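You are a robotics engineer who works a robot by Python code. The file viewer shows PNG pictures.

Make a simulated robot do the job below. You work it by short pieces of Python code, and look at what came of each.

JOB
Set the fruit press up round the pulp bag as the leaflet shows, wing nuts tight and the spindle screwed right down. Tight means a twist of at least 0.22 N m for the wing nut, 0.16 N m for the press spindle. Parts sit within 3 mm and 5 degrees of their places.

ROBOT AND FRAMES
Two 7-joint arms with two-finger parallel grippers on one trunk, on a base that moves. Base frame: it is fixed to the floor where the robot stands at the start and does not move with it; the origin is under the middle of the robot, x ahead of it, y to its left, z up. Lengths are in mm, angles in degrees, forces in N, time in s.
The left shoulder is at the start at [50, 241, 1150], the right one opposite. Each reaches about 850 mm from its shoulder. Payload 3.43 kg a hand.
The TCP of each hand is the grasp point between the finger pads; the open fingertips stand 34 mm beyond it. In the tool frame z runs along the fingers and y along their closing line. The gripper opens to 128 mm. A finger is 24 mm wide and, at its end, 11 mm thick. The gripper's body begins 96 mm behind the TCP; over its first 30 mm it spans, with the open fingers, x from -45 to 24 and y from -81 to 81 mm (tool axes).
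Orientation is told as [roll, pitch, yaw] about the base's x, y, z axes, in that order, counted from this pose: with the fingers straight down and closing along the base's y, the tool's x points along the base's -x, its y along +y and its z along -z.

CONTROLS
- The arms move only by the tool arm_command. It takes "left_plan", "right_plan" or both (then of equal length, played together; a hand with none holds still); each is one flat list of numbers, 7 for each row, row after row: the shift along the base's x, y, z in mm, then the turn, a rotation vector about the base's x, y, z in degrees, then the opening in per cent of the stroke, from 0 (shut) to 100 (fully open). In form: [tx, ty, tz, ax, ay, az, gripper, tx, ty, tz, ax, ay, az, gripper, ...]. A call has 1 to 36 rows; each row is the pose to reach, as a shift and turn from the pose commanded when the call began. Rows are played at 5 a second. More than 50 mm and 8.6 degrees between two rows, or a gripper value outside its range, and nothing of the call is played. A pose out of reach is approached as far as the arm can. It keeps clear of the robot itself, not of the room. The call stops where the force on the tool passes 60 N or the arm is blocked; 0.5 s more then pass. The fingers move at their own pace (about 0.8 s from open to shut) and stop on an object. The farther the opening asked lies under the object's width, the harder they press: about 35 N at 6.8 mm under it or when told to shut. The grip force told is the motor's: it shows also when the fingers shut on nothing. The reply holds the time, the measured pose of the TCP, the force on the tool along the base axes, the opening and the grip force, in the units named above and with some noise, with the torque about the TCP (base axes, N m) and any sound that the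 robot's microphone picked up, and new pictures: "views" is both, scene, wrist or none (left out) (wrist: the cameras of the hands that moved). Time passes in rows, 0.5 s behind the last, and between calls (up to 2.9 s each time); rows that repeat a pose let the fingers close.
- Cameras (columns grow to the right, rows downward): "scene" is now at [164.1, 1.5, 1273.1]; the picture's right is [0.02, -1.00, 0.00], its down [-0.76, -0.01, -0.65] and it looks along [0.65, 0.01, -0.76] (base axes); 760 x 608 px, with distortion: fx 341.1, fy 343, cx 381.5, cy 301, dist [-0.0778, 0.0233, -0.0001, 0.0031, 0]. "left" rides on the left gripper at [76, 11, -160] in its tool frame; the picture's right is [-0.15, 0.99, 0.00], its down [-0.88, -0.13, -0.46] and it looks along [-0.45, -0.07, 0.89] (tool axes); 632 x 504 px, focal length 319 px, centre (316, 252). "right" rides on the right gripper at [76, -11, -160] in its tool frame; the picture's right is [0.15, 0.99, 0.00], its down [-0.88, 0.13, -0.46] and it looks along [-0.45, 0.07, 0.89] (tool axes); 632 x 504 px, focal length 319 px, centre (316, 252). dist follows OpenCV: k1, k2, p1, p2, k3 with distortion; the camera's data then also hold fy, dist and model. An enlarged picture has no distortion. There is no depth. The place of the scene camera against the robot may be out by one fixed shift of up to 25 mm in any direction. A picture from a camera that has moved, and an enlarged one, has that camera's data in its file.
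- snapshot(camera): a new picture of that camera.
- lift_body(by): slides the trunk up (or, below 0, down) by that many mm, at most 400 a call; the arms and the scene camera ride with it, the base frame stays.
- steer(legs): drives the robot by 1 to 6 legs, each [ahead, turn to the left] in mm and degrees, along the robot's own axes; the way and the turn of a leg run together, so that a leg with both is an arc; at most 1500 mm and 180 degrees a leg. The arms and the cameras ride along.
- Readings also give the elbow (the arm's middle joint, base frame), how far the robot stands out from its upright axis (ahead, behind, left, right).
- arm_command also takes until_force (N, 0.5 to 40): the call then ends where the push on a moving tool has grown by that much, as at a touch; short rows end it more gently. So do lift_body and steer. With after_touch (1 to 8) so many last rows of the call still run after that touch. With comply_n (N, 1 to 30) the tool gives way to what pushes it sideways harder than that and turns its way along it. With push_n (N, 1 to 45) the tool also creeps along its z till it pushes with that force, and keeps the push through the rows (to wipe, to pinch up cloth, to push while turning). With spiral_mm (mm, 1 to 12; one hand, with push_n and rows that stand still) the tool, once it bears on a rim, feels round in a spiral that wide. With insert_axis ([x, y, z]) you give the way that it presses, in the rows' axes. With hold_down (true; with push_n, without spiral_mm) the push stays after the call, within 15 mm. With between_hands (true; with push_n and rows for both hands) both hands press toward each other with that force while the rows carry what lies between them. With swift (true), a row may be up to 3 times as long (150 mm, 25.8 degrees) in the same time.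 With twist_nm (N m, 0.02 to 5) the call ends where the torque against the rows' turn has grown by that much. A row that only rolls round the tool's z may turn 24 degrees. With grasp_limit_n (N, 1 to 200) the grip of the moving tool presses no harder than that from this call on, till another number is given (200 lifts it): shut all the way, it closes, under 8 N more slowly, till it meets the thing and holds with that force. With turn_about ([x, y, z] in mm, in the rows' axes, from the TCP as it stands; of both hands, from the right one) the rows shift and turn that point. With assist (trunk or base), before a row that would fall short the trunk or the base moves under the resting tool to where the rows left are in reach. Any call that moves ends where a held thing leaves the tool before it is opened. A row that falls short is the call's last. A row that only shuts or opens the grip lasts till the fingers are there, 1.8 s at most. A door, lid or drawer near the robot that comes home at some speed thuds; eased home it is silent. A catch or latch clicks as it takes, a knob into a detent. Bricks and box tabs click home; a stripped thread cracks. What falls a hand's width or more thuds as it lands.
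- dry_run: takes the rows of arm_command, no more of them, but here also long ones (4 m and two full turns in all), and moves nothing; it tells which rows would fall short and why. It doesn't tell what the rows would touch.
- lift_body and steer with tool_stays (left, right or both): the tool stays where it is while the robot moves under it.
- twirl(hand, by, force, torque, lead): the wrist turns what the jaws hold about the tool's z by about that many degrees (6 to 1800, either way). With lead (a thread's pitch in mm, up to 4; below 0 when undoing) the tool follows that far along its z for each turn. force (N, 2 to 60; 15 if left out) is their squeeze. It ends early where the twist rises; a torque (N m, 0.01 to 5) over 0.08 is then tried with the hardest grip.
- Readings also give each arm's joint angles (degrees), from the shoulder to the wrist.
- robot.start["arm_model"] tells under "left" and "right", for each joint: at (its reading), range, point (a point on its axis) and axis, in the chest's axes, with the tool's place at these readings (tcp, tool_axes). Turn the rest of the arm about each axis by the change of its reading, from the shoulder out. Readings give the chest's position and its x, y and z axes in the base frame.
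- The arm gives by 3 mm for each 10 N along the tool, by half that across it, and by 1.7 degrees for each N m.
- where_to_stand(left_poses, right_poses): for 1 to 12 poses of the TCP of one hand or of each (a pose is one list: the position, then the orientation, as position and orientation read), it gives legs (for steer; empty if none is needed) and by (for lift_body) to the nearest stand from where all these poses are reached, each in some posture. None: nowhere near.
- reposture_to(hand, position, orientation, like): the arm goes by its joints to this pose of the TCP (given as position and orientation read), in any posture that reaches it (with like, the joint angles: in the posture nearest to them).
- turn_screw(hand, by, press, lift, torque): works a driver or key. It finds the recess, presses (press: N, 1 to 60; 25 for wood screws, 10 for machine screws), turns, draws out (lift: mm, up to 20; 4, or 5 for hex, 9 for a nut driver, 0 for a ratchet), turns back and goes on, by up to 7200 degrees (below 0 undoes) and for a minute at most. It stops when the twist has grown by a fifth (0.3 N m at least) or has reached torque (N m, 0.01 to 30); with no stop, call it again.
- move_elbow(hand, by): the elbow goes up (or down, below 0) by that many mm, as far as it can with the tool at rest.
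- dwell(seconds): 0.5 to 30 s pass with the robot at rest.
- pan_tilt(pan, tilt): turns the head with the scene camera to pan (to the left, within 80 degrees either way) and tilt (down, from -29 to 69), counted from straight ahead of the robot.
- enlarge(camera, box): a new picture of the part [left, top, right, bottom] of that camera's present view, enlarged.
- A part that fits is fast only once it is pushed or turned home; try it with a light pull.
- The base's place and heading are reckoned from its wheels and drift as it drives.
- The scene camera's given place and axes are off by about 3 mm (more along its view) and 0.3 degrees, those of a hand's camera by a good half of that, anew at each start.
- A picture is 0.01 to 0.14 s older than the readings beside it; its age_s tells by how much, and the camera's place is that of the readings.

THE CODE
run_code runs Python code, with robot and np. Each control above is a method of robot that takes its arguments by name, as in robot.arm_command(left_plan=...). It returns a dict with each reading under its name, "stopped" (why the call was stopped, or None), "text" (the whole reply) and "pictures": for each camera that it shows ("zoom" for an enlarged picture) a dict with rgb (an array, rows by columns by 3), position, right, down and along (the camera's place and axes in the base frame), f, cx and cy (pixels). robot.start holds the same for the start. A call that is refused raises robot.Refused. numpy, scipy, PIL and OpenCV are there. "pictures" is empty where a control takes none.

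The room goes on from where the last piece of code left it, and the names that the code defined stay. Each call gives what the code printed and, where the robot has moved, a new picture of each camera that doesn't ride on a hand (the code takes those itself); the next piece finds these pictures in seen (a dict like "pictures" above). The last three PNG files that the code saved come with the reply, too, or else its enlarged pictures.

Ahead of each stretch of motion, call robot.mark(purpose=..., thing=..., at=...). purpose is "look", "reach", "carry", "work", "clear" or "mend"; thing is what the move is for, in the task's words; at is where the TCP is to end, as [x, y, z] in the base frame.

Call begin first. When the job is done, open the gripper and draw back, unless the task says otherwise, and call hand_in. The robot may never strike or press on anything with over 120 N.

Request:
begin()

```text
The code runs in /workdir/runs/start0.
t: 0.0
left_position: [373.8, 14.8, 1122.1]
left_orientation: [-0.1, -0.1, 0.0]
left_contact_force: [0.0, -0.4, -0.7]
left_wrist_torque: [0.02, -0.01, 0.0]
left_gripper_width: 128.0
left_grasp_force: 0.1
left_joint angles: [114.6, 14.9, -80.2, 94.0, -64.4, 103.4, -95.7]
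left_elbow: [325.5, 299.5, 1280.6]
right_position: [305.8, -317.4, 1179.2]
right_orientation: [0.0, 0.1, 0.0]
right_contact_force: [0.6, 0.7, -0.9]
right_wrist_torque: [-0.01, 0.0, 0.01]
right_gripper_width: 128.0
right_grasp_force: 0.0
right_joint angles: [-6.0, 121.7, 42.6, 111.5, -46.1, 105.7, -138.0]
right_elbow: [85.5, -500.4, 1322.7]
trunk travel left (down, up): [-321.0, 80.0]
robot x, y, heading: [4.1, 0.5, -0.2]
stands out: [417.0, 280.0, 360.0, 571.0]
chest position: [-0.1, 0.1, 1151.7]
chest axes: [[1.0, 0.0, 0.0], [0.0, 1.0, 0.0], [0.0, 0.0, 1.0]]
head pan, tilt: [0.9, 49.2]
at 0 s; pictures: scene
```

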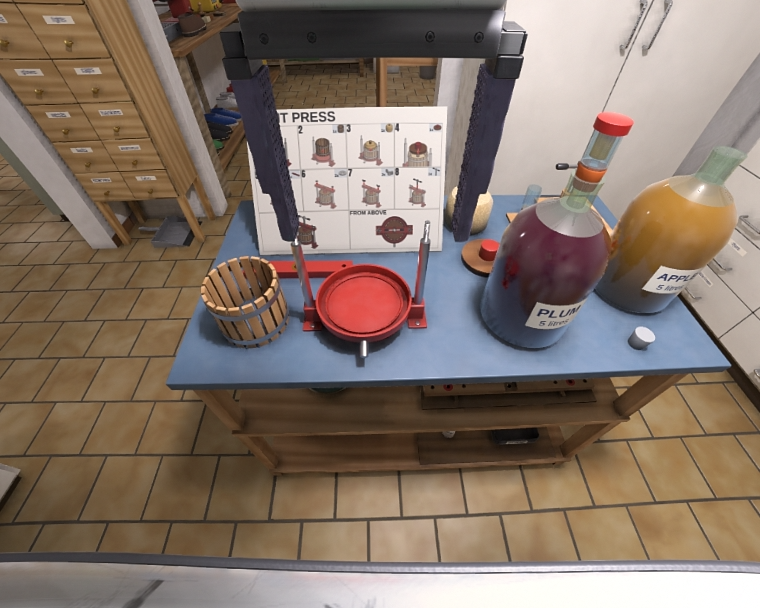

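```python
from PIL import Image
import json
print(robot.start.keys())
print(json.dumps(robot.start['arm_model'],default=lambda o:o.tolist()))
def save(p,name):
    Image.fromarray(p['rgb']).save(name)
r=robot.enlarge(camera='scene',box=[245,100,455,260]); save(r['pictures']['zoom'],'a.png')
print({k:v for k,v in r['pictures']['zoom'].items() if k!='rgb'}, r['pictures']['zoom']['rgb'].shape)
r=robot.snapshot(camera='left'); L0=r['pictures']['left']; save(L0,'b.png')
r=robot.snapshot(camera='right'); R0=r['pictures']['right'];save(R0,'c.png')
print({k:v for k,v in L0.items() if k!='rgb'})
print({k:v for k,v in robot.start['pictures']['scene'].items() if k!='rgb'})
```

```text
dict_keys(['stopped', 'text', 't', 'left_position', 'left_orientation', 'left_contact_force', 'left_wrist_torque', 'left_gripper_width', 'left_grasp_force', 'left_joint angles', 'left_elbow', 'right_position', 'right_orientation', 'right_contact_force', 'right_wrist_torque', 'right_gripper_width', 'right_grasp_force', 'right_joint angles', 'right_elbow', 'trunk travel left (down, up)', 'robot x, y, heading', 'stands out', 'chest position', 'chest axes', 'head pan, tilt', 'pictures', 'arm_model'])
{"left": {"at": [114.63, 14.87, -80.19, 94.0, -64.42, 103.39, -95.72], "range": [[-66.0, 170.0], [-23.0, 147.0], [-147.0, 147.0], [2.0, 144.0], [-164.0, 164.0], [-115.0, 115.0], [-172.0, 172.0]], "point": [[50.0, 176.7, 0.0], [50.0, 241.1, 0.0], [131.7, 265.0, 37.5], [325.5, 301.7, 130.1], [352.6, 212.6, 160.7], [372.4, 15.1, 208.0], [372.4, 15.1, 153.0]], "axis": [[0.0, -1.0, 0.0], [-0.4168, 0.0, 0.909], [-0.8785, -0.2567, -0.4029], [0.4505, -0.1647, -0.8775], [-0.0972, 0.968, -0.2315], [0.995, 0.0999, -0.0001], [0.0001, 0.0, 1.0]], "slides": [false, false, false, false, false, false, false], "tcp": [372.4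, 15.1, -28.0], "tool_axes": [[-1.0, -0.0002, 0.0001], [-0.0002, 1.0, 0.0], [-0.0001, 0.0, -1.0]]}, "right": {"at": [-6.01, 121.67, 42.63, 111.49, -46.09, 105.65, -138.03], "range": [[-66.0, 170.0], [-23.0, 147.0], [-147.0, 147.0], [2.0, 144.0], [-164.0, 164.0], [-115.0, 115.0], [-172.0, 172.0]], "point": [[50.0, -176.8, 0.0], [50.0, -241.2, 0.0], [55.1, -320.3, 48.6], [82.9, -497.9, 171.8], [158.5, -449.4, 211.1], [304.8, -318.3, 266.3], [304.8, -318.3, 211.3]], "axis": [[0.0, -1.0, 0.0], [-0.9945, 0.0, 0.1047], [0.055, -0.8511, 0.5221], [-0.608, 0.3863, 0.6936], [0.7168, 0.6426, 0.2705], [-0.6675, 0.7446, 0.0001], [0.0005, 0.0005, -1.0]], "slides": [false, false, false, false, false, false, false], "tcp": [304.9, -318.2, 30.3], "tool_axes": [[-1.0, 0.0016, -0.0005], [0.0016, 1.0, 0.0005], [0.0005, 0.0005, -1.0]]}}
{'position': array([ 164.1,    1.5, 1273.1]), 'right': array([ 0.0154, -0.9999,  0.    ]), 'down': array([-0.757 , -0.0117, -0.6533]), 'along': array([ 0.6532,  0.0101, -0.7571]), 'f': 1191.6, 'cx': 497.8, 'cy': 737.5, 'age_s': 0.023} (607, 760, 3)
{'position': array([ 296.2,   25.1, 1282.6]), 'right': array([1.458e-01, 9.894e-01, 4.000e-04]), 'down': array([ 0.8811, -0.13  ,  0.4547]), 'along': array([ 0.4499, -0.066 , -0.8906]), 'f': 319.2, 'cx': 316.0, 'cy': 252.0, 'age_s': 0.026}
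{'position': array([ 164.1,    1.5, 1273.1]), 'right': array([ 0.0154, -0.9999,  0.    ]), 'down': array([-0.757 , -0.0117, -0.6533]), 'along': array([ 0.6532,  0.0101, -0.7571]), 'f': 341.1, 'cx': 381.5, 'cy': 301.0, 'fy': 343.0, 'dist': array([-0.0778,  0.0233, -0.0001,  0.0031,  0.    ]), 'model': 'radial', 'age_s': 0.023}
at 0 s; pictures: a.png, b.png, c.png
```

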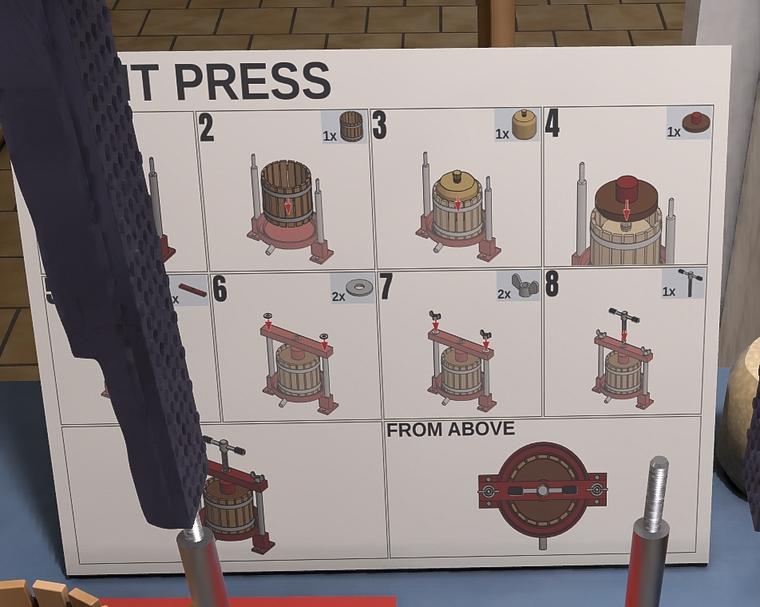

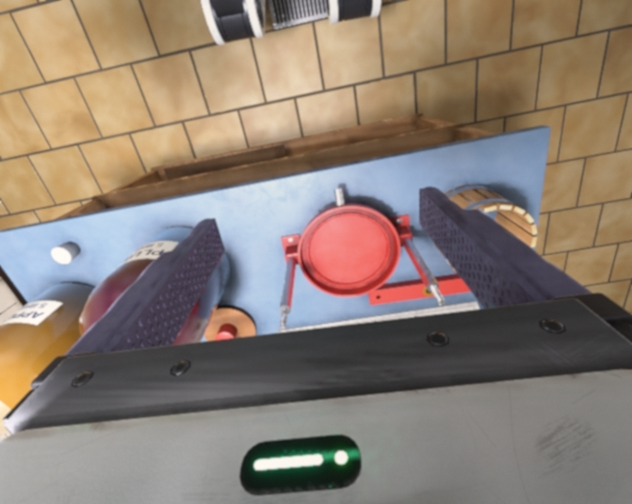

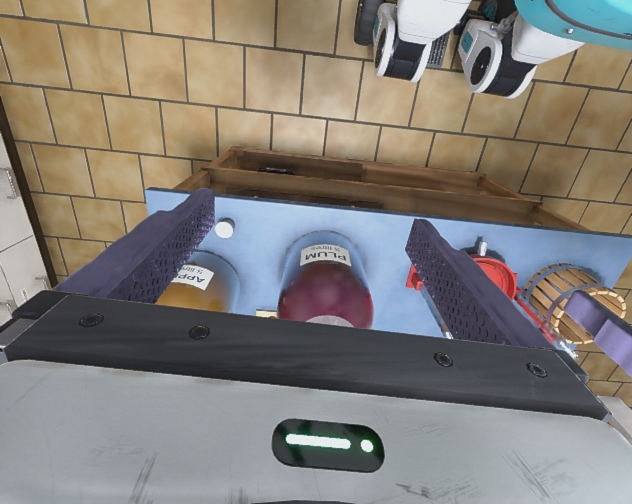

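```python
def Z(box,name,cam='scene'):
    r=robot.enlarge(camera=cam,box=box); p=r['pictures']['zoom']; save(p,name); return p
z1=Z([440,150,660,326],'a.png')
z2=Z([185,220,445,400],'b.png')
z3=Z([295,120,445,240],'c.png')
```

```text
at 0 s; pictures: a.png, b.png, c.png
```

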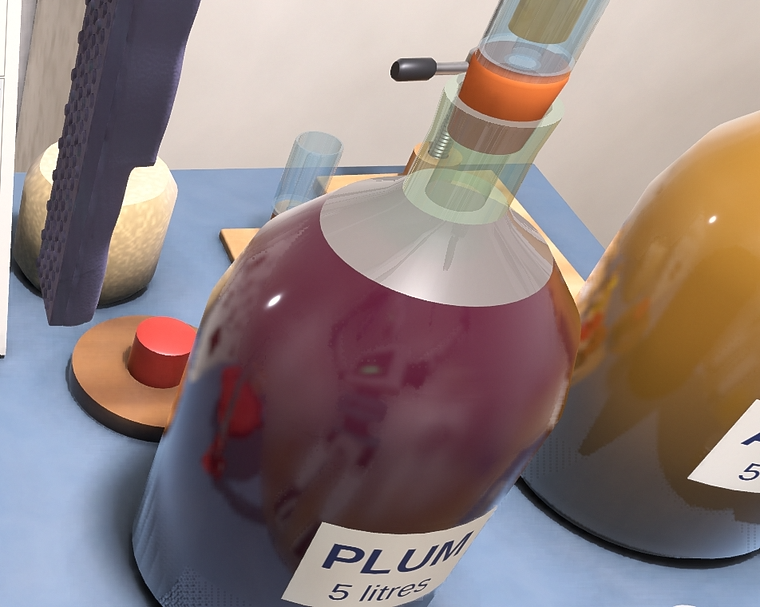

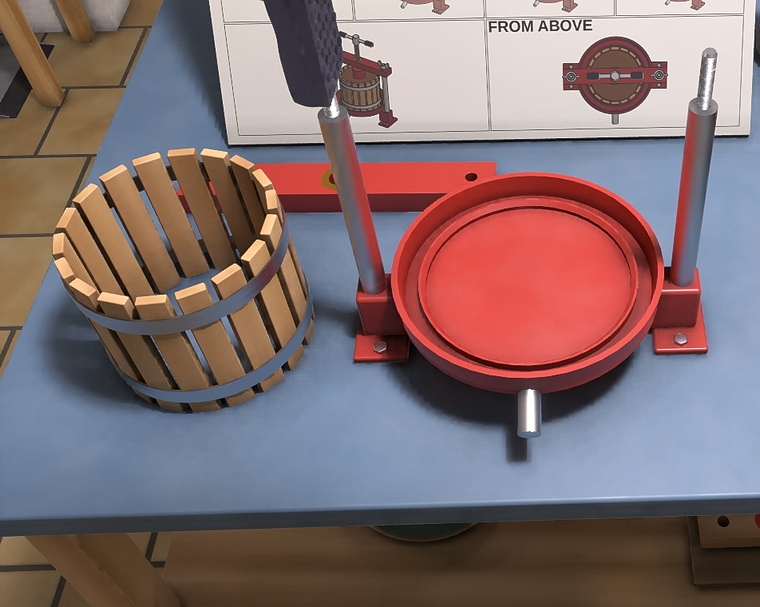

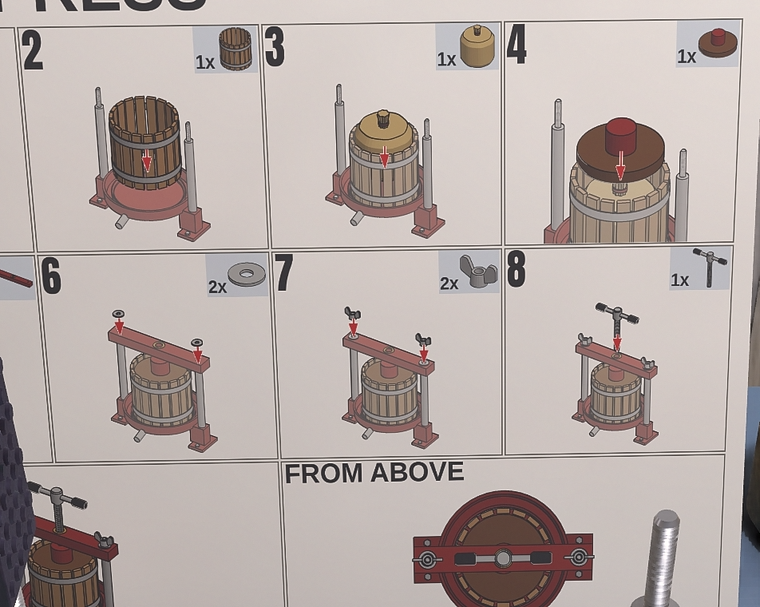

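```python
import cv2
def ray(p,u,v):
    if 'dist' in p and p.get('dist') is not None:
        K=np.array([[p['f'],0,p['cx']],[0,p.get('fy',p['f']),p['cy']],[0,0,1]])
        x,y=cv2.undistortPoints(np.array([[[u,v]]],float),K,np.array(p['dist'],float))[0,0]
    else:
        x=(u-p['cx'])/p['f']; y=(v-p['cy'])/p.get('fy',p['f'])
    d=np.array(p['along'])+x*np.array(p['right'])+y*np.array(p['down'])
    return np.array(p['position'],float), d/np.linalg.norm(d)
def onz(p,u,v,z):
    o,d=ray(p,u,v); return o+d*(z-o[2])/d[2]
def tri(*obs):
    A=np.zeros((3,3));b=np.zeros(3); rs=[]
    for p,u,v in obs:
        o,d=ray(p,u,v); M=np.eye(3)-np.outer(d,d); A+=M;b+=M@o; rs.append((o,M))
    X=np.linalg.solve(A,b)
    return X,[float(np.linalg.norm(M@(X-o))) for o,M in rs]
def proj(p,X):
    d=np.array(X,float)-np.array(p['position'])
    x=d@np.array(p['right'])/(d@np.array(p['along'])); y=d@np.array(p['down'])/(d@np.array(p['along']))
    if 'dist' in p and p.get('dist') is not None:
        k1,k2,p1,p2,k3=p['dist']; r2=x*x+y*y; k=1+k1*r2+k2*r2*r2+k3*r2**3
        x,y=x*k+2*p1*x*y+p2*(r2+2*x*x), y*k+p1*(r2+2*y*y)+2*p2*x*y
    return np.array([p['cx']+p['f']*x,p['cy']+p.get('fy',p['f'])*y])
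np.set_printoptions(precision=1,suppress=True)
S0=robot.start['pictures']['scene']
zl=Z([265,175,465,335],'a.png','left')
zs=Z([290,260,440,380],'b.png')
zr=Z([380,205,632,405],'c.png','right')
```

```text
at 0 s; pictures: a.png, b.png, c.png
```

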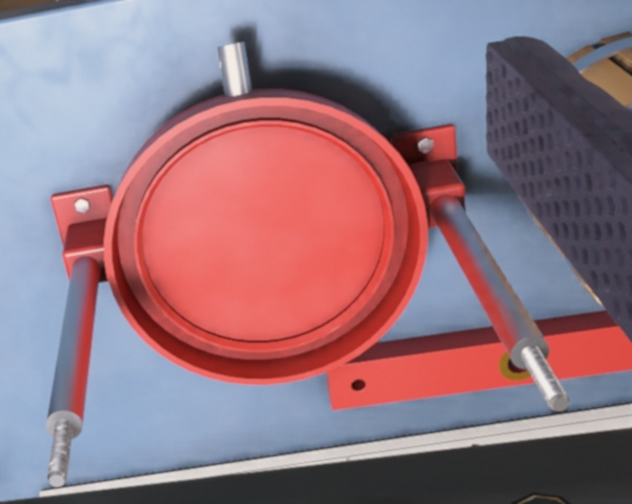

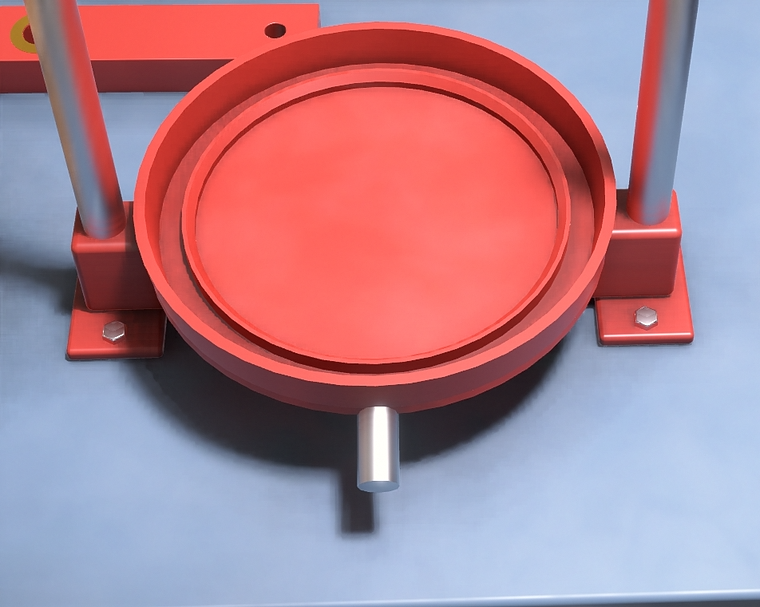

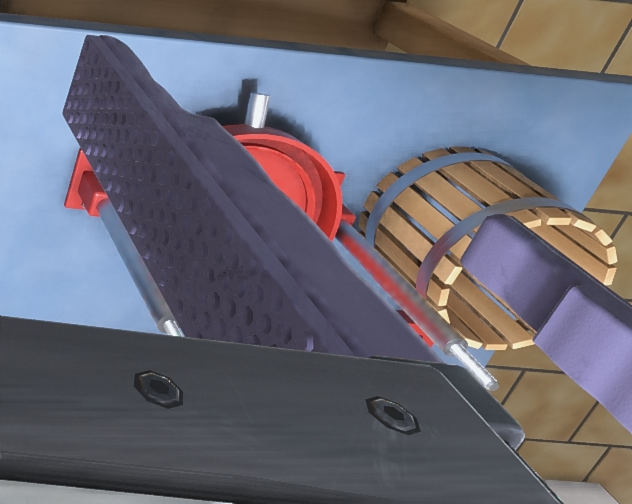

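```python
print('spout LR',tri((zl,231,44),(zr,260,95)))
print('spout LS',tri((zl,231,44),(zs,378,481)))
print('spout RS',tri((zr,260,95),(zs,378,481)))
print('postL LR',tri((zl,559,403),(zr,493,386)))
print('boltL',tri((zl,425,146),(zs,113,330)))
print('boltR',tri((zl,82,206),(zs,646,316)))
print('hole',tri((zl,358,385),(zs,275,30)))
print('postR',tri((zl,57,480),(z2,709,51)))
print('corner LR', tri((L0,549,127),(S0,167,383)))
print('cap', tri((L0,62,255),(R0,224,229)), tri((L0,62,255),(S0,645,335)),tri((R0,224,229),(S0,645,335)))
print('corner R', tri((R0,146,189),(S0,729,367)))
```

```text
spout LR (array([447.2,  39.6, 768.3]), [1.0189306207568454, 1.0189306207566167])
spout LS (array([421.3,  33.7, 855.2]), [3.586918219433081, 3.586918219433084])
spout RS (array([449.3,  30.9, 792.1]), [10.207463252107924, 10.207463252108024])
postL LR (array([552. , 145.3, 959.3]), [0.3176278728405916, 0.317627872840587])
boltL (array([491.3, 122. , 831.3]), [2.3963410130131804, 2.3963410130131924])
boltR (array([499.4, -48.2, 830.4]), [3.6826648239905895, 3.682664823990567])
hole (array([614.1,  79.7, 847.6]), [2.718939463089188, 2.7189394630892556])
postR (array([ 517. ,  -46.9, 1015.1]), [3.6509191234742375, 3.6509191234743033])
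corner LR (array([387.2, 327.4, 822.9]), [1.6336834061470686, 1.6336834061471528])
cap (array([ 494.5, -471.1,  767.5]), [0.4228658966722287, 0.42286589667213875]) (array([ 465.4, -400.5,  847.3]), [4.394206307285511, 4.394206307285352]) (array([ 496.8, -463.4,  787.9]), [11.677984959025276, 11.67798495902521])
corner R (array([ 450.6, -616.3,  757. ]), [12.046481461910073, 12.046481461910135])
at 0 s; pictures: none, as the robot has not moved
```

```python
cl=Z([20,210,180,338],'a.png','left')
cr=Z([140,180,300,308],'b.png','right')
cs=Z([600,260,750,380],'c.png')
```

```text
at 0 s; pictures: a.png, b.png, c.png
```

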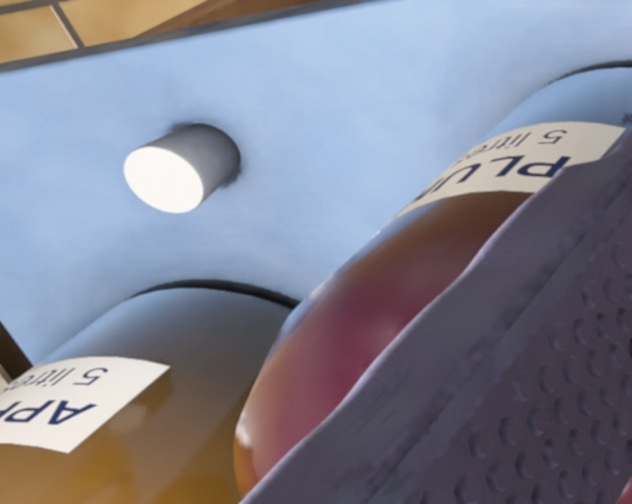

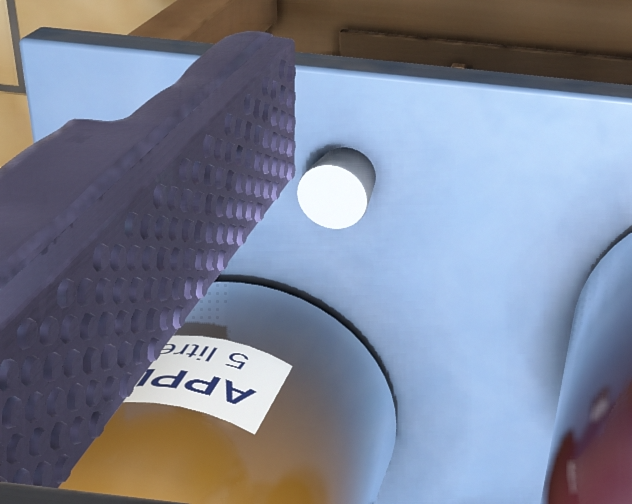

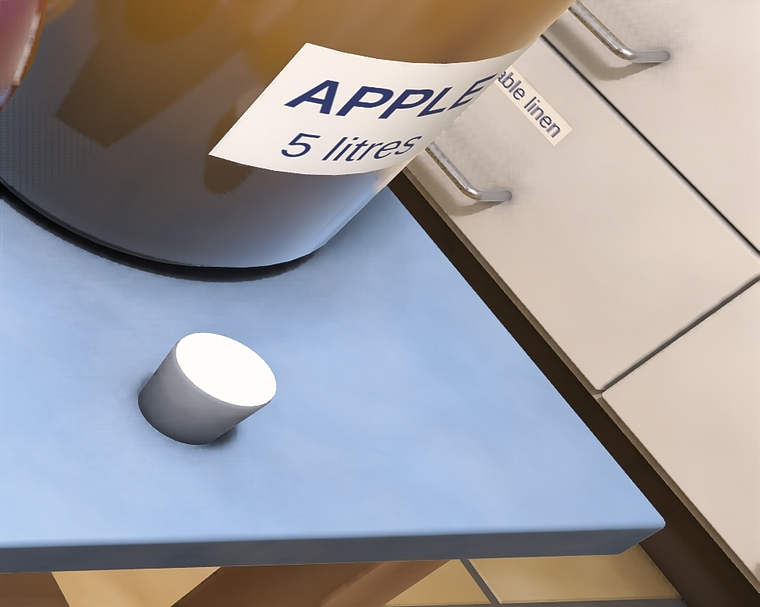

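```python
from scipy.optimize import least_squares
pts={
'cap':[(cl,164,179),(cr,333,196),(cs,226,369)],
'lab1':[(cl,169,366),(cr,292,365),(cs,209,154)],
'lab2':[(cl,68,452),(cr,254,434),(cs,306,43)],
'spout':[(zl,231,44),(zr,260,95),(zs,378,481)],
'boltL':[(zl,425,146),(zs,113,330)],
'boltR':[(zl,82,206),(zs,646,316)],
'hole':[(zl,358,385),(zs,275,30)],
'postR':[(zl,57,480),(z2,709,51)],
'postL':[(zl,559,403),(zr,493,386)],
'shL':[(zl,531,353),(zr,453,347),(z2,334,112)],
'cornR':[(cr,22,39),(cs,665,524)],
}
def isscene(p): return p['rgb'].shape[1]==760 or p['rgb'].shape[0]>504
def sh(p,s):
    q=dict(p); q['position']=np.array(p['position'])+s; return q
def res(s,show=False):
    out=[]
    for k,o in pts.items():
        o2=[(sh(p,s) if isscene(p) else p,u,v) for p,u,v in o]
        X,e=tri(*o2); out+=e
        if show: print(k,X,np.array(e))
    return np.array(out)
def res2(s):
    out=[]
    for k,o in pts.items():
        o2=[(sh(p,s) if isscene(p) else p,u,v) for p,u,v in o]
        X,e=tri(*o2)
        for p,u,v in o2:
            oo,d=ray(p,u,v); w=X-oo; out+=list(np.cross(w/np.linalg.norm(w),d)*500)
    return np.array(out)
f=least_squares(res2,np.zeros(3)); print(f.x); res(f.x,True)
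SH=f.x
```

```text
[-24.2   3.4  -7.6]
cap [ 494.  -469.6  771.2] [0.3 0.1 0.4]
lab1 [ 570.2 -478.6  809.7] [0.4 0.5 0.2]
lab2 [ 570.5 -478.8  869.3] [0.4 0.5 0.1]
spout [447.   39.4 768.2] [0.9 1.2 0.6]
boltL [532.2 145.9 736. ] [0.5 0.5]
boltR [539.4 -58.6 739.5] [0. 0.]
hole [683.8  95.5 751.6] [0.5 0.5]
postR [561.9 -57.2 958.7] [0.2 0.2]
postL [552.  145.3 959.3] [0.3 0.3]
shL [553.7 146.1 921.7] [0.5 0.3 0.5]
cornR [ 446.2 -627.7  741.4] [0.2 0.2]
at 0 s; pictures: none, as the robot has not moved
```

```python
S=sh(S0,SH); z1s=sh(z1,SH); z2s=sh(z2,SH); zss=sh(zs,SH)
T=735
for n,(p,u,v,z) in dict(cornFL=(S,167,383,T),cornFR=(S,729,367,T),cornBL=(S,241,201,T),cornBR=(z1s,535,166,T),
  leafL=(z2s,228,144,T),leafR=(z2s,750,136,T),bag=(z1s,90,305,T),plate=(z1s,160,335,T+40),platefront=(z1s,150,440,T),plateL=(z1s,70,365,T+12),
  board=(z1s,222,229,T+10),tray=(z1s,325,176,T+20),trayR=(z1s,585,280,T+20),plumfront=(S,528,349,T),plumleft=(S,481,310,T),applefront=(S,640,315,T),
  basketfront=(z2s,215,412,T), barR=(z2s,496,162,752),barRf=(zss,320,56,752),barL=(z2s,178,190,752), barC=(z2s,336,178,752)).items():
    print(n,onz(p,u,v,z))
print('base wheels', onz(R0,495,95,0),onz(R0,400,80,0), onz(L0,235,40,60))
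a=Z([490,140,630,252],'a.png')
b=Z([240,100,340,180],'b.png')
c=Z([0,0,760,608],'c.png')
```

```text
cornFL [402.6 386.6 735. ]
cornFR [ 447.4 -629.4  735. ]
cornBL [962.6 415.6 735. ]
cornBR [1009.7 -610.1  735. ]
leafL [737.  301.9 735. ]
leafR [ 753.5 -127.6  735. ]
bag [ 813.1 -196.8  735. ]
plate [ 730.8 -224.2  775. ]
platefront [ 670.4 -215.6  735. ]
plateL [ 731.3 -168.4  747. ]
board [ 897.9 -312.3  745. ]
tray [ 959.2 -407.9  755. ]
trayR [ 822.8 -561.   755. ]
plumfront [ 484.9 -261.   735. ]
plumleft [ 576.8 -189.   735. ]
applefront [ 568.  -517.7  735. ]
basketfront [478.5 245.  735. ]
barR [700.1  77.9 752. ]
barRf [667.5  75.2 752. ]
barL [665.1 317.2 752. ]
barC [680.1 199.6 752. ]
base wheels [151.8 343.   -0. ] [155.3 -24.7   0. ] [ 119.6 -211.4   60. ]
at 0 s; pictures: a.png, b.png, c.png
```

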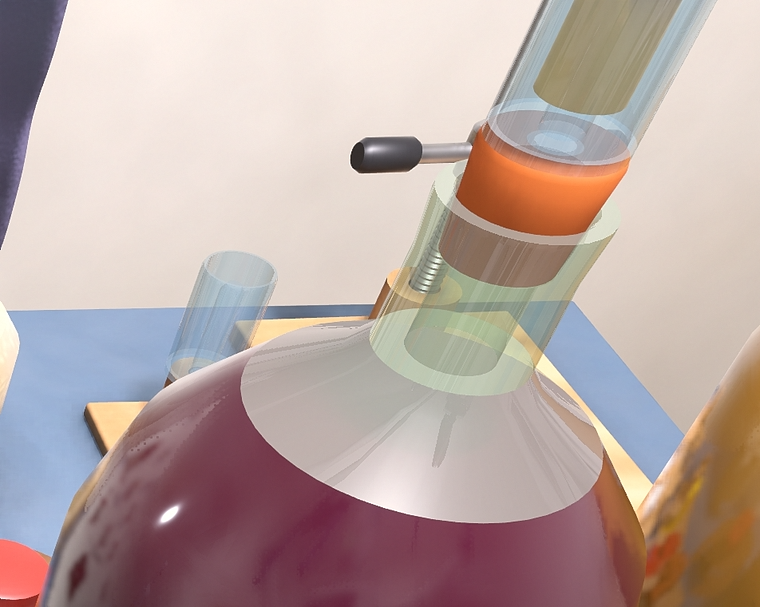

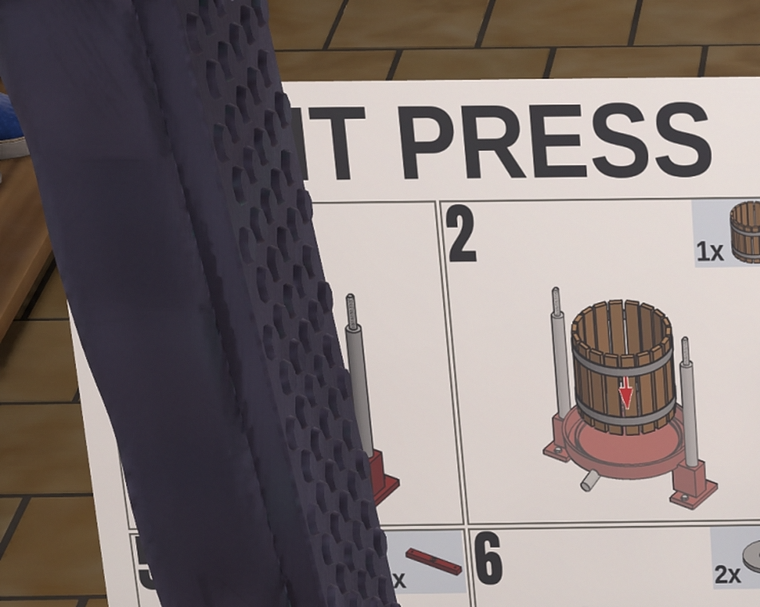

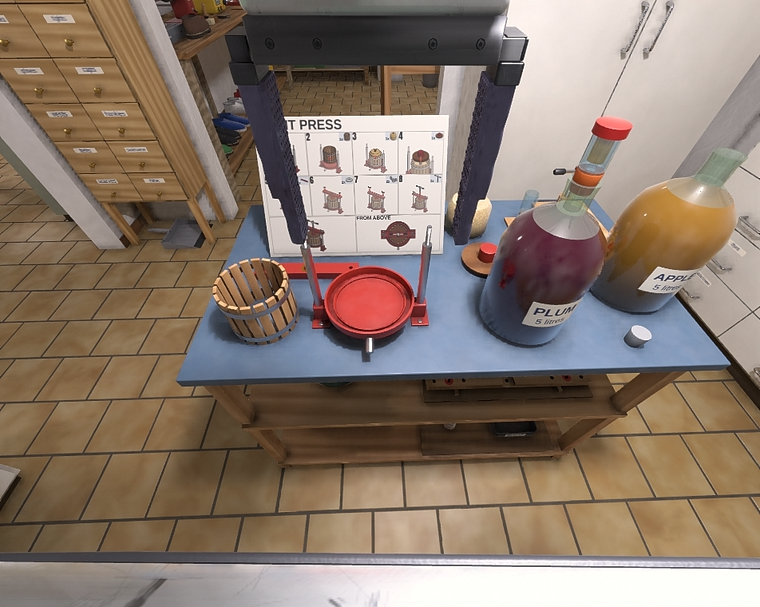

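```python
bl=Z([180,0,400,175],'a.png','left')
br=Z([330,0,632,240],'b.png','right')
for P in ([850,-200,850],[730,-224,770],[880,-440,880],[800,-400,750]):
    print(P, robot.where_to_stand(right_poses=[P+[0,0,0]])['text'])
print(robot.where_to_stand(left_poses=[[680,200,745,0,0,90],[557,45,950,0,0,90]])['text'])
```

```text
[850, -200, 850] legs: [[0.0, -56.3], [270.4, 0.0], [0.0, 116.3]]
by: 0.0
[730, -224, 770] legs: [[75.0, 0.0], [0.0, 30.0]]
by: -100.0
[880, -440, 880] legs: [[0.0, -63.4], [335.4, 0.0], [0.0, 123.4]]
by: 0.0
[800, -400, 750] legs: [[0.0, -56.3], [270.4, 0.0], [0.0, 86.3]]
by: -100.0
legs: [[75.0, 0.0], [0.0, -30.0]]
by: 0.0
at 0 s; pictures: scene, a.png, b.png
```

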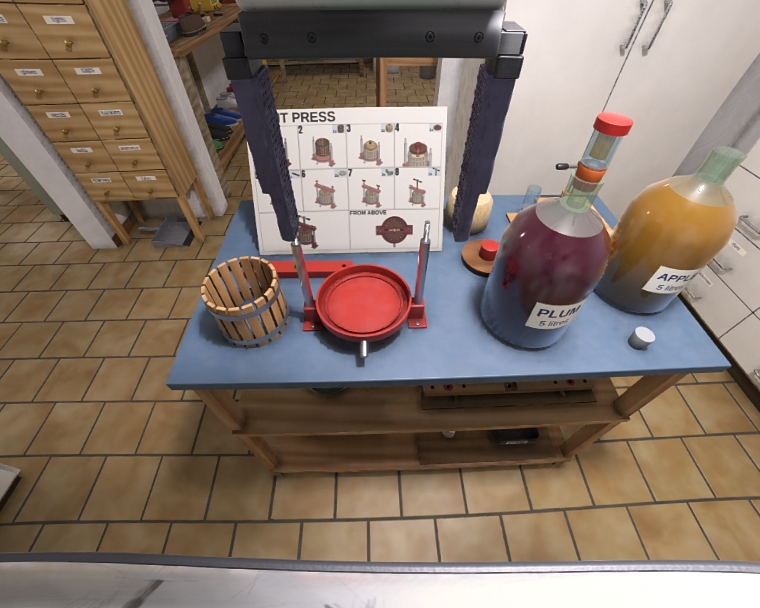

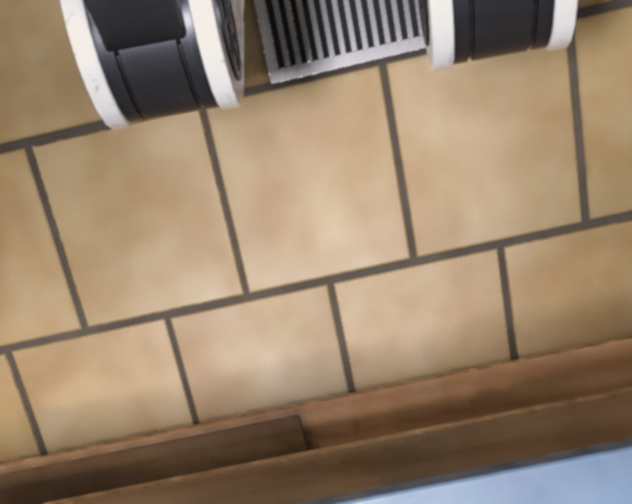

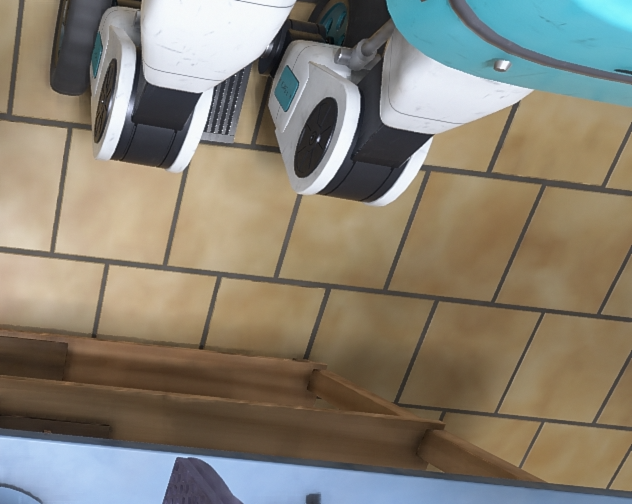

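```python
print('knee L',tri((bl,500,55),(br,365,203)))
print('knee R',tri((bl,165,118),(br,140,167)))
print('grille',tri((bl,425,50),(br,233,143)))
print('wheel',onz(br,70,95,100))
print('shelf corner',tri((L0,420,116),(br,322,362)), tri((br,322,362),(S,276,474)))
print('shelf corner2', tri((br,443,425),(S,233,433)))
print('plum cap', [ (z,onz(S,614,119,z)) for z in (1060,1080,1100,1120)])
print('apple top', [ (z,onz(S,729,150,z)) for z in (1000,1020,1040,1060)])
print('leaflet top R', [ (z,onz(S,446,107,z)) for z in (960,980,1000,1020,1040)])
```

```text
knee L (array([181.2, 120.5, 490.4]), [1.2194766736069196, 1.2194766736068583])
knee R (array([ 178.6, -132.9,  442.1]), [1.0653613944483946, 1.0653613944483367])
grille (array([104.7,  91.3,  69.4]), [1.0844885177218835, 1.0844885177218737])
wheel [  80.8 -192.5  100. ]
shelf corner (array([429.5, 373.9,  71.1]), [3.0179792110003856, 3.017979211000442]) (array([413.3, 345.3, 118.7]), [6.018808253797875, 6.018808253797849])
shelf corner2 (array([429.3, 382.2, 424.8]), [2.4902967729347374, 2.4902967729346597])
plum cap [(1060, array([ 704. , -355.9, 1060. ])), (1080, array([ 649.1, -320.8, 1080. ])), (1100, array([ 594.2, -285.6, 1100. ])), (1120, array([ 539.3, -250.5, 1120. ]))]
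apple top [(1000, array([ 740. , -616.6, 1000. ])), (1020, array([ 694.8, -569.7, 1020. ])), (1040, array([ 649.6, -522.9, 1040. ])), (1060, array([ 604.4, -476.1, 1060. ]))]
leaflet top R [(960, array([1024.1, -137. ,  960. ])), (980, array([ 966.2, -127.7,  980. ])), (1000, array([ 908.3, -118.4, 1000. ])), (1020, array([ 850.4, -109.1, 1020. ])), (1040, array([ 792.5,  -99.9, 1040. ]))]
at 0 s; pictures: none, as the robot has not moved
```

```python
def fitcircle(obs,x0,fix={}):
    names=['x','y','z','r']; free=[i for i,n in enumerate(names) if n not in fix]
    def full(q):
        v=np.array(x0,float)
        for n in fix: v[names.index(n)]=fix[n]
        v[free]=q; return v
    def rs(q):
        v=full(q); out=[]
        for p,pl in obs:
            for u,w in pl:
                X=onz(p,u,w,v[2]); out.append(np.hypot(*(X[:2]-v[:2]))-v[3])
        return out
    f=least_squares(rs,np.array(x0,float)[free]); return full(f.x),np.array(f.fun)
def overlay(p,name,circles=(),points=(),lines=(),scale=1):
    im=cv2.resize(p['rgb'].copy(),None,fx=scale,fy=scale,interpolation=cv2.INTER_CUBIC)
    def P(X): return tuple(np.round(((proj(p,X)+0.5)*scale-0.5)*16).astype(int))
    for c in circles:
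        a=np.linspace(0,2*np.pi,73)
        pp=np.array([P([c[0]+c[3]*np.cos(t),c[1]+c[3]*np.sin(t),c[2]]) for t in a],np.int32)
        cv2.polylines(im,[pp],True,(0,255,0),1,cv2.LINE_AA,4)
    for X in points: cv2.circle(im,P(X),2*16,(255,0,255),1,cv2.LINE_AA,4)
    for A,B in lines: cv2.line(im,P(A),P(B),(0,255,255),1,cv2.LINE_AA,4)
    Image.fromarray(im).save(name)
rim,e=fitcircle([(zss,[(134,205),(616,195),(375,21),(378,386)]),(zl,[(104,245),(428,225),(270,385),(265,98)])],[557,45,790,88]);print(rim,e)
ring,e=fitcircle([(zss,[(181,222),(570,210),(375,69),(378,365)]),(zl,[(136,240),(393,225),(265,350),(262,119)])],[557,45,775,70]);print(ring,e)
def ZS(box,name):
    return sh(Z(box,name),SH)
bs=ZS([180,245,315,353],'a.png')
b_l=Z([420,165,560,277],'b.png','left')
b_r=Z([505,255,632,356],'c.png','right')
```

```text
[558.7  44.5 791.   89.1] [-0.4 -0.3  0.3  0.3  0.   0.2 -0.1 -0.1]
[556.1  44.6 783.1  72.1] [-0.   0.3  0.4  0.4 -0.7 -0.5 -0.   0.1]
at 0 s; pictures: a.png, b.png, c.png
```

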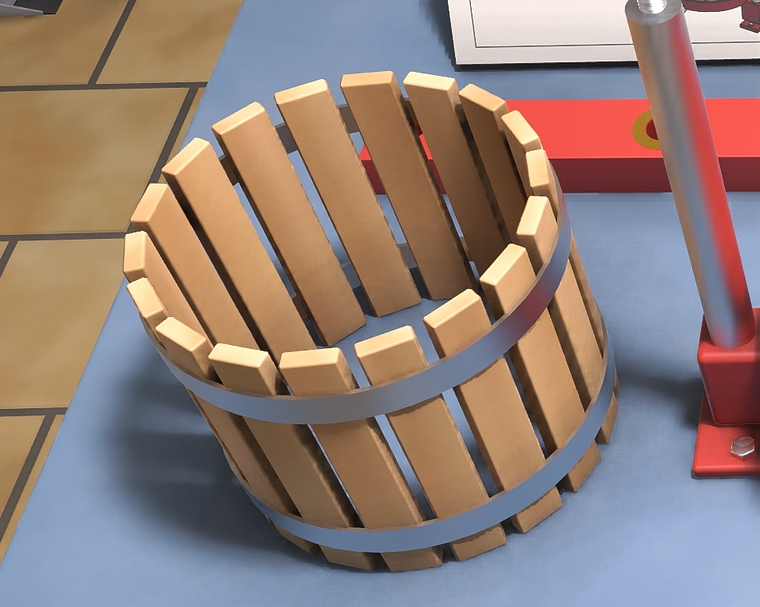

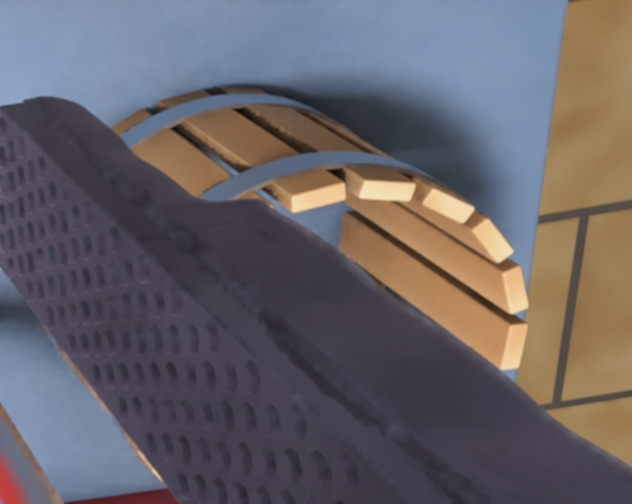

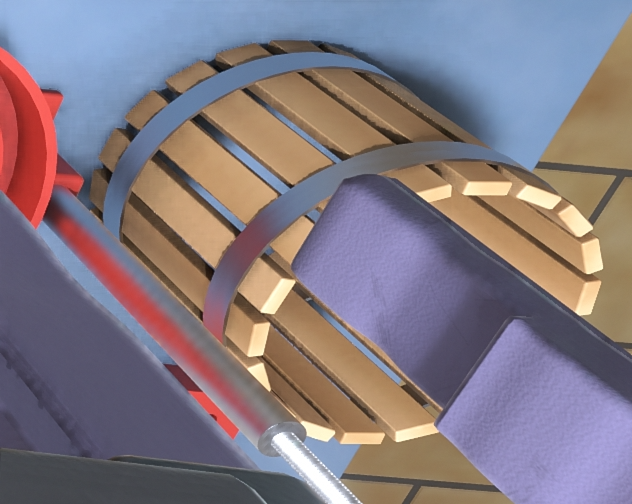

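```python
st=[(312,358),(385,342),(452,308),(503,264),(532,217),(536,169),(520,129),(483,99),(432,81),(367,78),(302,92),(238,118),(186,158),(151,205),(134,254),(145,300),(181,336),(240,356)]
bk,e=fitcircle([(bs,st),(b_r,[(488,187),(538,195),(574,219),(592,254),(587,297),(412,432),(359,438),(258,337),(275,297)]),(b_l,[(318,197),(386,189),(446,206),(492,240),(514,288),(513,345)])],[540,245,845,60]);print(bk,e)
print([round(float(np.degrees(np.arctan2(*(onz(bs,u,v,bk[2])-bk[:3])[[1,0]]))),1) for u,v in st])
overlay(bs,'a.png',circles=[[bk[0],bk[1],bk[2],bk[3]+3],[bk[0],bk[1],bk[2],bk[3]-3],[bk[0],bk[1],733,bk[3]+3]])
overlay(zss,'b.png',circles=[[557.5,44.5,791,89],[557.5,44.5,780,72.5],[557.5,44.5,780,68.5],[557.5,44.5,776,68.5]])
overlay(b_r,'c.png',circles=[[bk[0],bk[1],bk[2],bk[3]+3],[bk[0],bk[1],bk[2],bk[3]-3],[bk[0],bk[1],733,bk[3]+3]])
```

```text
[548.1 262.5 840.7  62.5] [ 1.1  1.4  0.8  0.7  0.6 -0.3 -0.3 -0.6 -0.2  0.1 -0.7 -0.1 -0.9 -1.1
  0.3  0.7  1.2  1.  -1.5 -0.9 -0.7  0.3  0.7  2.   1.8 -1.2 -1.3 -0.4
 -0.2 -1.  -0.4 -0.4 -0.4]
[-170.9, -151.7, -132.0, -112.2, -93.1, -72.7, -53.1, -33.0, -12.9, 8.2, 28.1, 48.6, 69.3, 89.9, 109.9, 129.9, 149.5, 169.3]
at 0 s; pictures: a.png, b.png, c.png
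```

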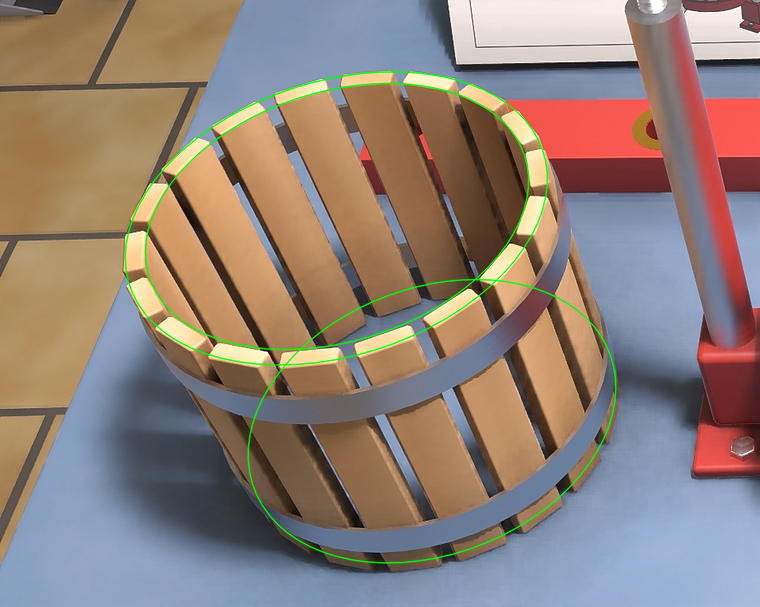

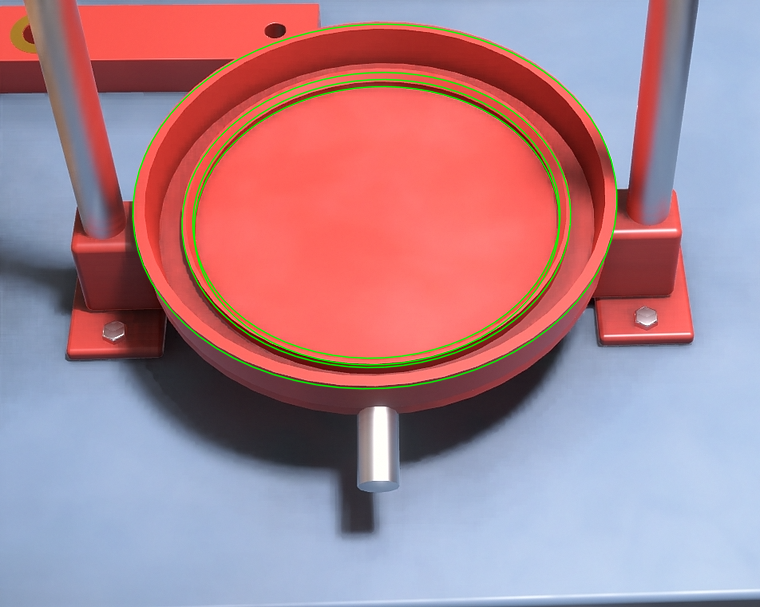

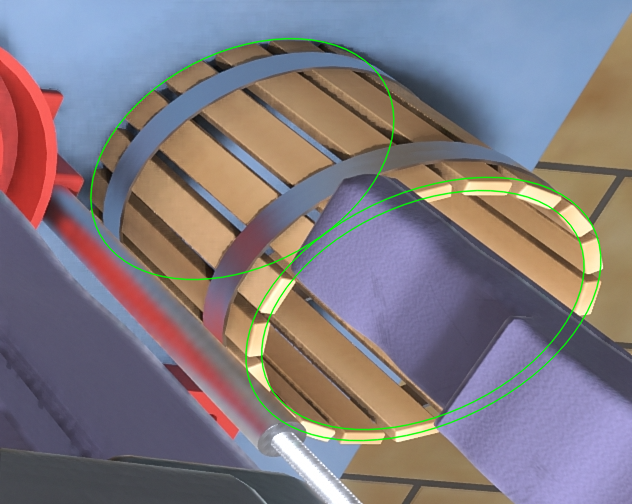

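```python
robot.mark(purpose='reach',thing='basket',at=[510,310,850])
r=robot.steer(legs=[[165,21]]); print(r['text'])
S1=r['pictures']['scene']
print({k:v for k,v in S1.items() if k!='rgb'})
L1=robot.snapshot(camera='left')['pictures']['left']; save(L1,'a.png')
R1=robot.snapshot(camera='right')['pictures']['right']; save(R1,'b.png')
```

```text
t: 6.1
left_position: [501.1, 160.9, 1121.6]
left_orientation: [0.0, 0.0, 18.9]
left_contact_force: [0.3, 0.8, -0.7]
left_wrist_torque: [-0.02, 0.0, 0.0]
left_gripper_width: 128.0
left_grasp_force: 0.1
left_joint angles: [114.6, 14.9, -80.2, 94.0, -64.4, 103.4, -95.7]
left_elbow: [363.8, 418.8, 1279.8]
right_position: [544.3, -176.4, 1180.2]
right_orientation: [0.1, 0.0, 18.8]
right_contact_force: [0.2, -0.8, -0.8]
right_wrist_torque: [-0.04, 0.02, -0.02]
right_gripper_width: 128.0
right_grasp_force: 0.0
right_joint angles: [-6.0, 121.6, 42.6, 111.6, -46.1, 105.6, -138.0]
right_elbow: [394.6, -416.6, 1321.9]
trunk travel left (down, up): [-321.0, 80.0]
robot x, y, heading: [156.2, 23.8, 18.8]
stands out: [417.0, 280.0, 360.0, 572.0]
chest position: [153.8, 26.1, 1150.7]
chest axes: [[0.946, 0.3242, 0.0], [-0.3242, 0.946, 0.0], [0.0, 0.0, 1.0]]
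head pan, tilt: [0.9, 49.2]
stops so far: 1
stopped in leg 1: the robot was blocked (the scanner: something stands in the base's way); the commanded pose is now the measured one
{'position': array([ 308.8,   80.5, 1273.1]), 'right': array([ 0.3, -0.9,  0. ]), 'down': array([-0.7, -0.3, -0.7]), 'along': array([ 0.6,  0.2, -0.8]), 'f': 341.1, 'cx': 381.5, 'cy': 301.0, 'fy': 343.0, 'dist': array([-0.1,  0. , -0. ,  0. ,  0. ]), 'model': 'radial', 'age_s': 0.018}
at 6 s; pictures: scene, a.png, b.png
```

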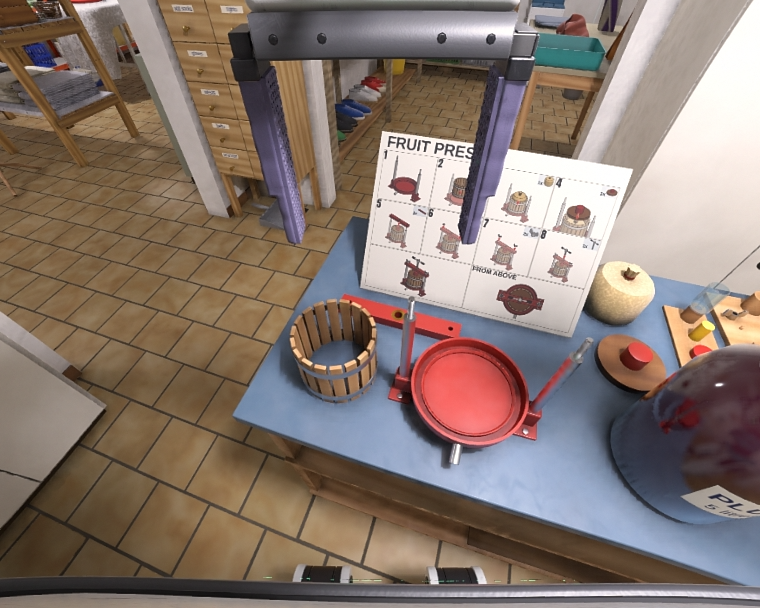

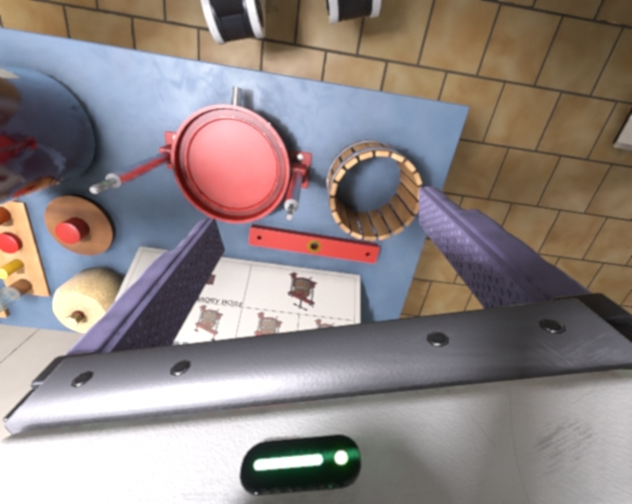

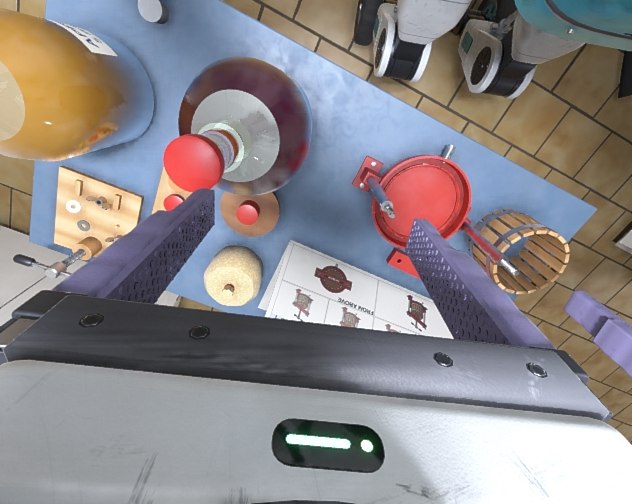

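```python
tr=Z([5,160,165,288],'a.png','right')
lf=Z([355,135,495,247],'b.png')
lf2=Z([380,215,560,335],'c.png')
```

```text
at 6 s; pictures: a.png, b.png, c.png
```

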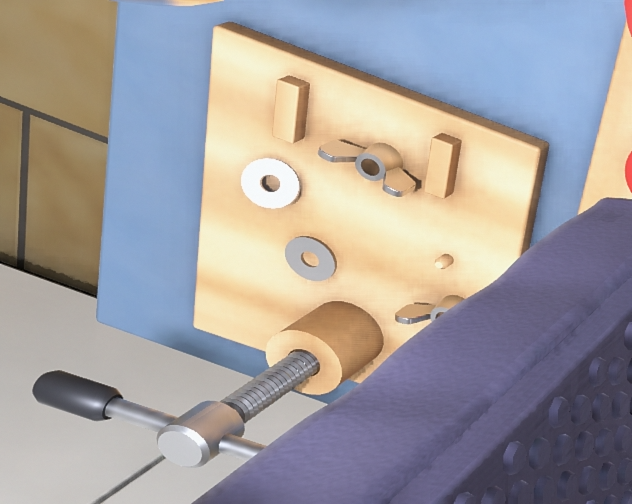

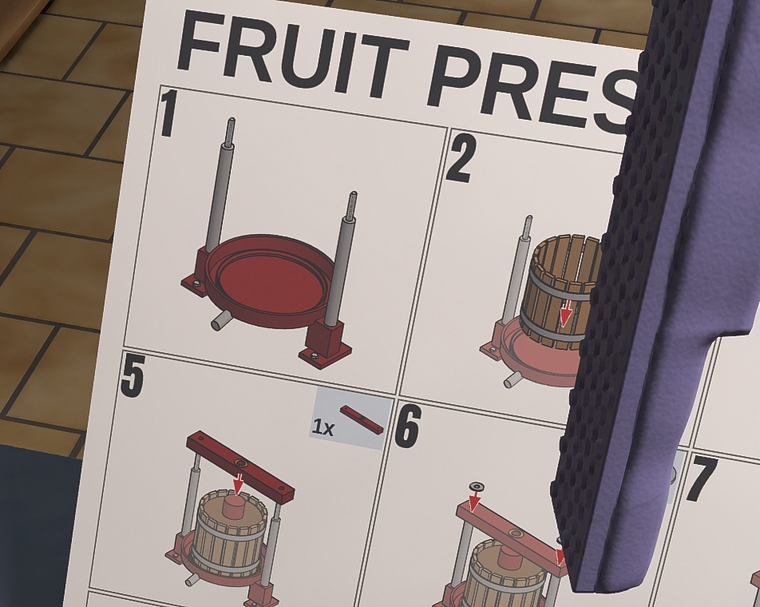

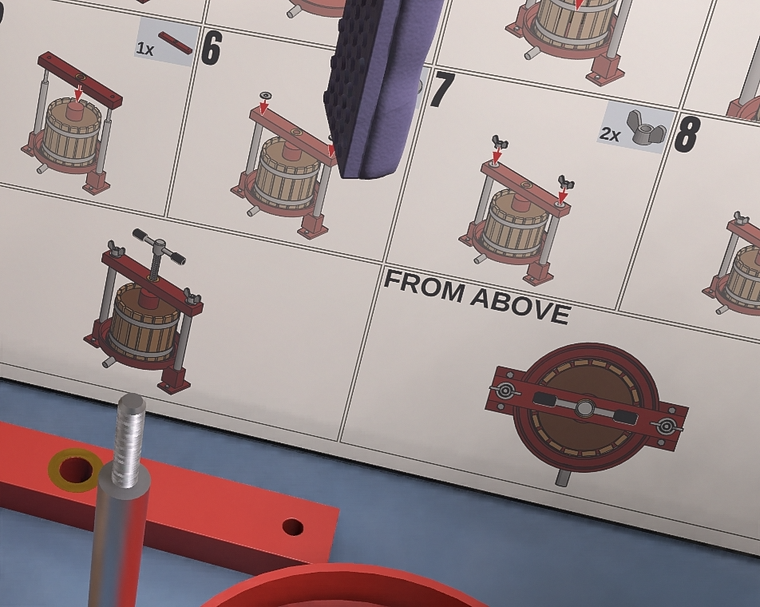

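```python
pl=Z([80,70,320,262],'a.png','left')
pr=Z([340,135,540,295],'b.png','right')
ps=Z([380,290,600,466],'c.png')
```

```text
at 6 s; pictures: a.png, b.png, c.png
```

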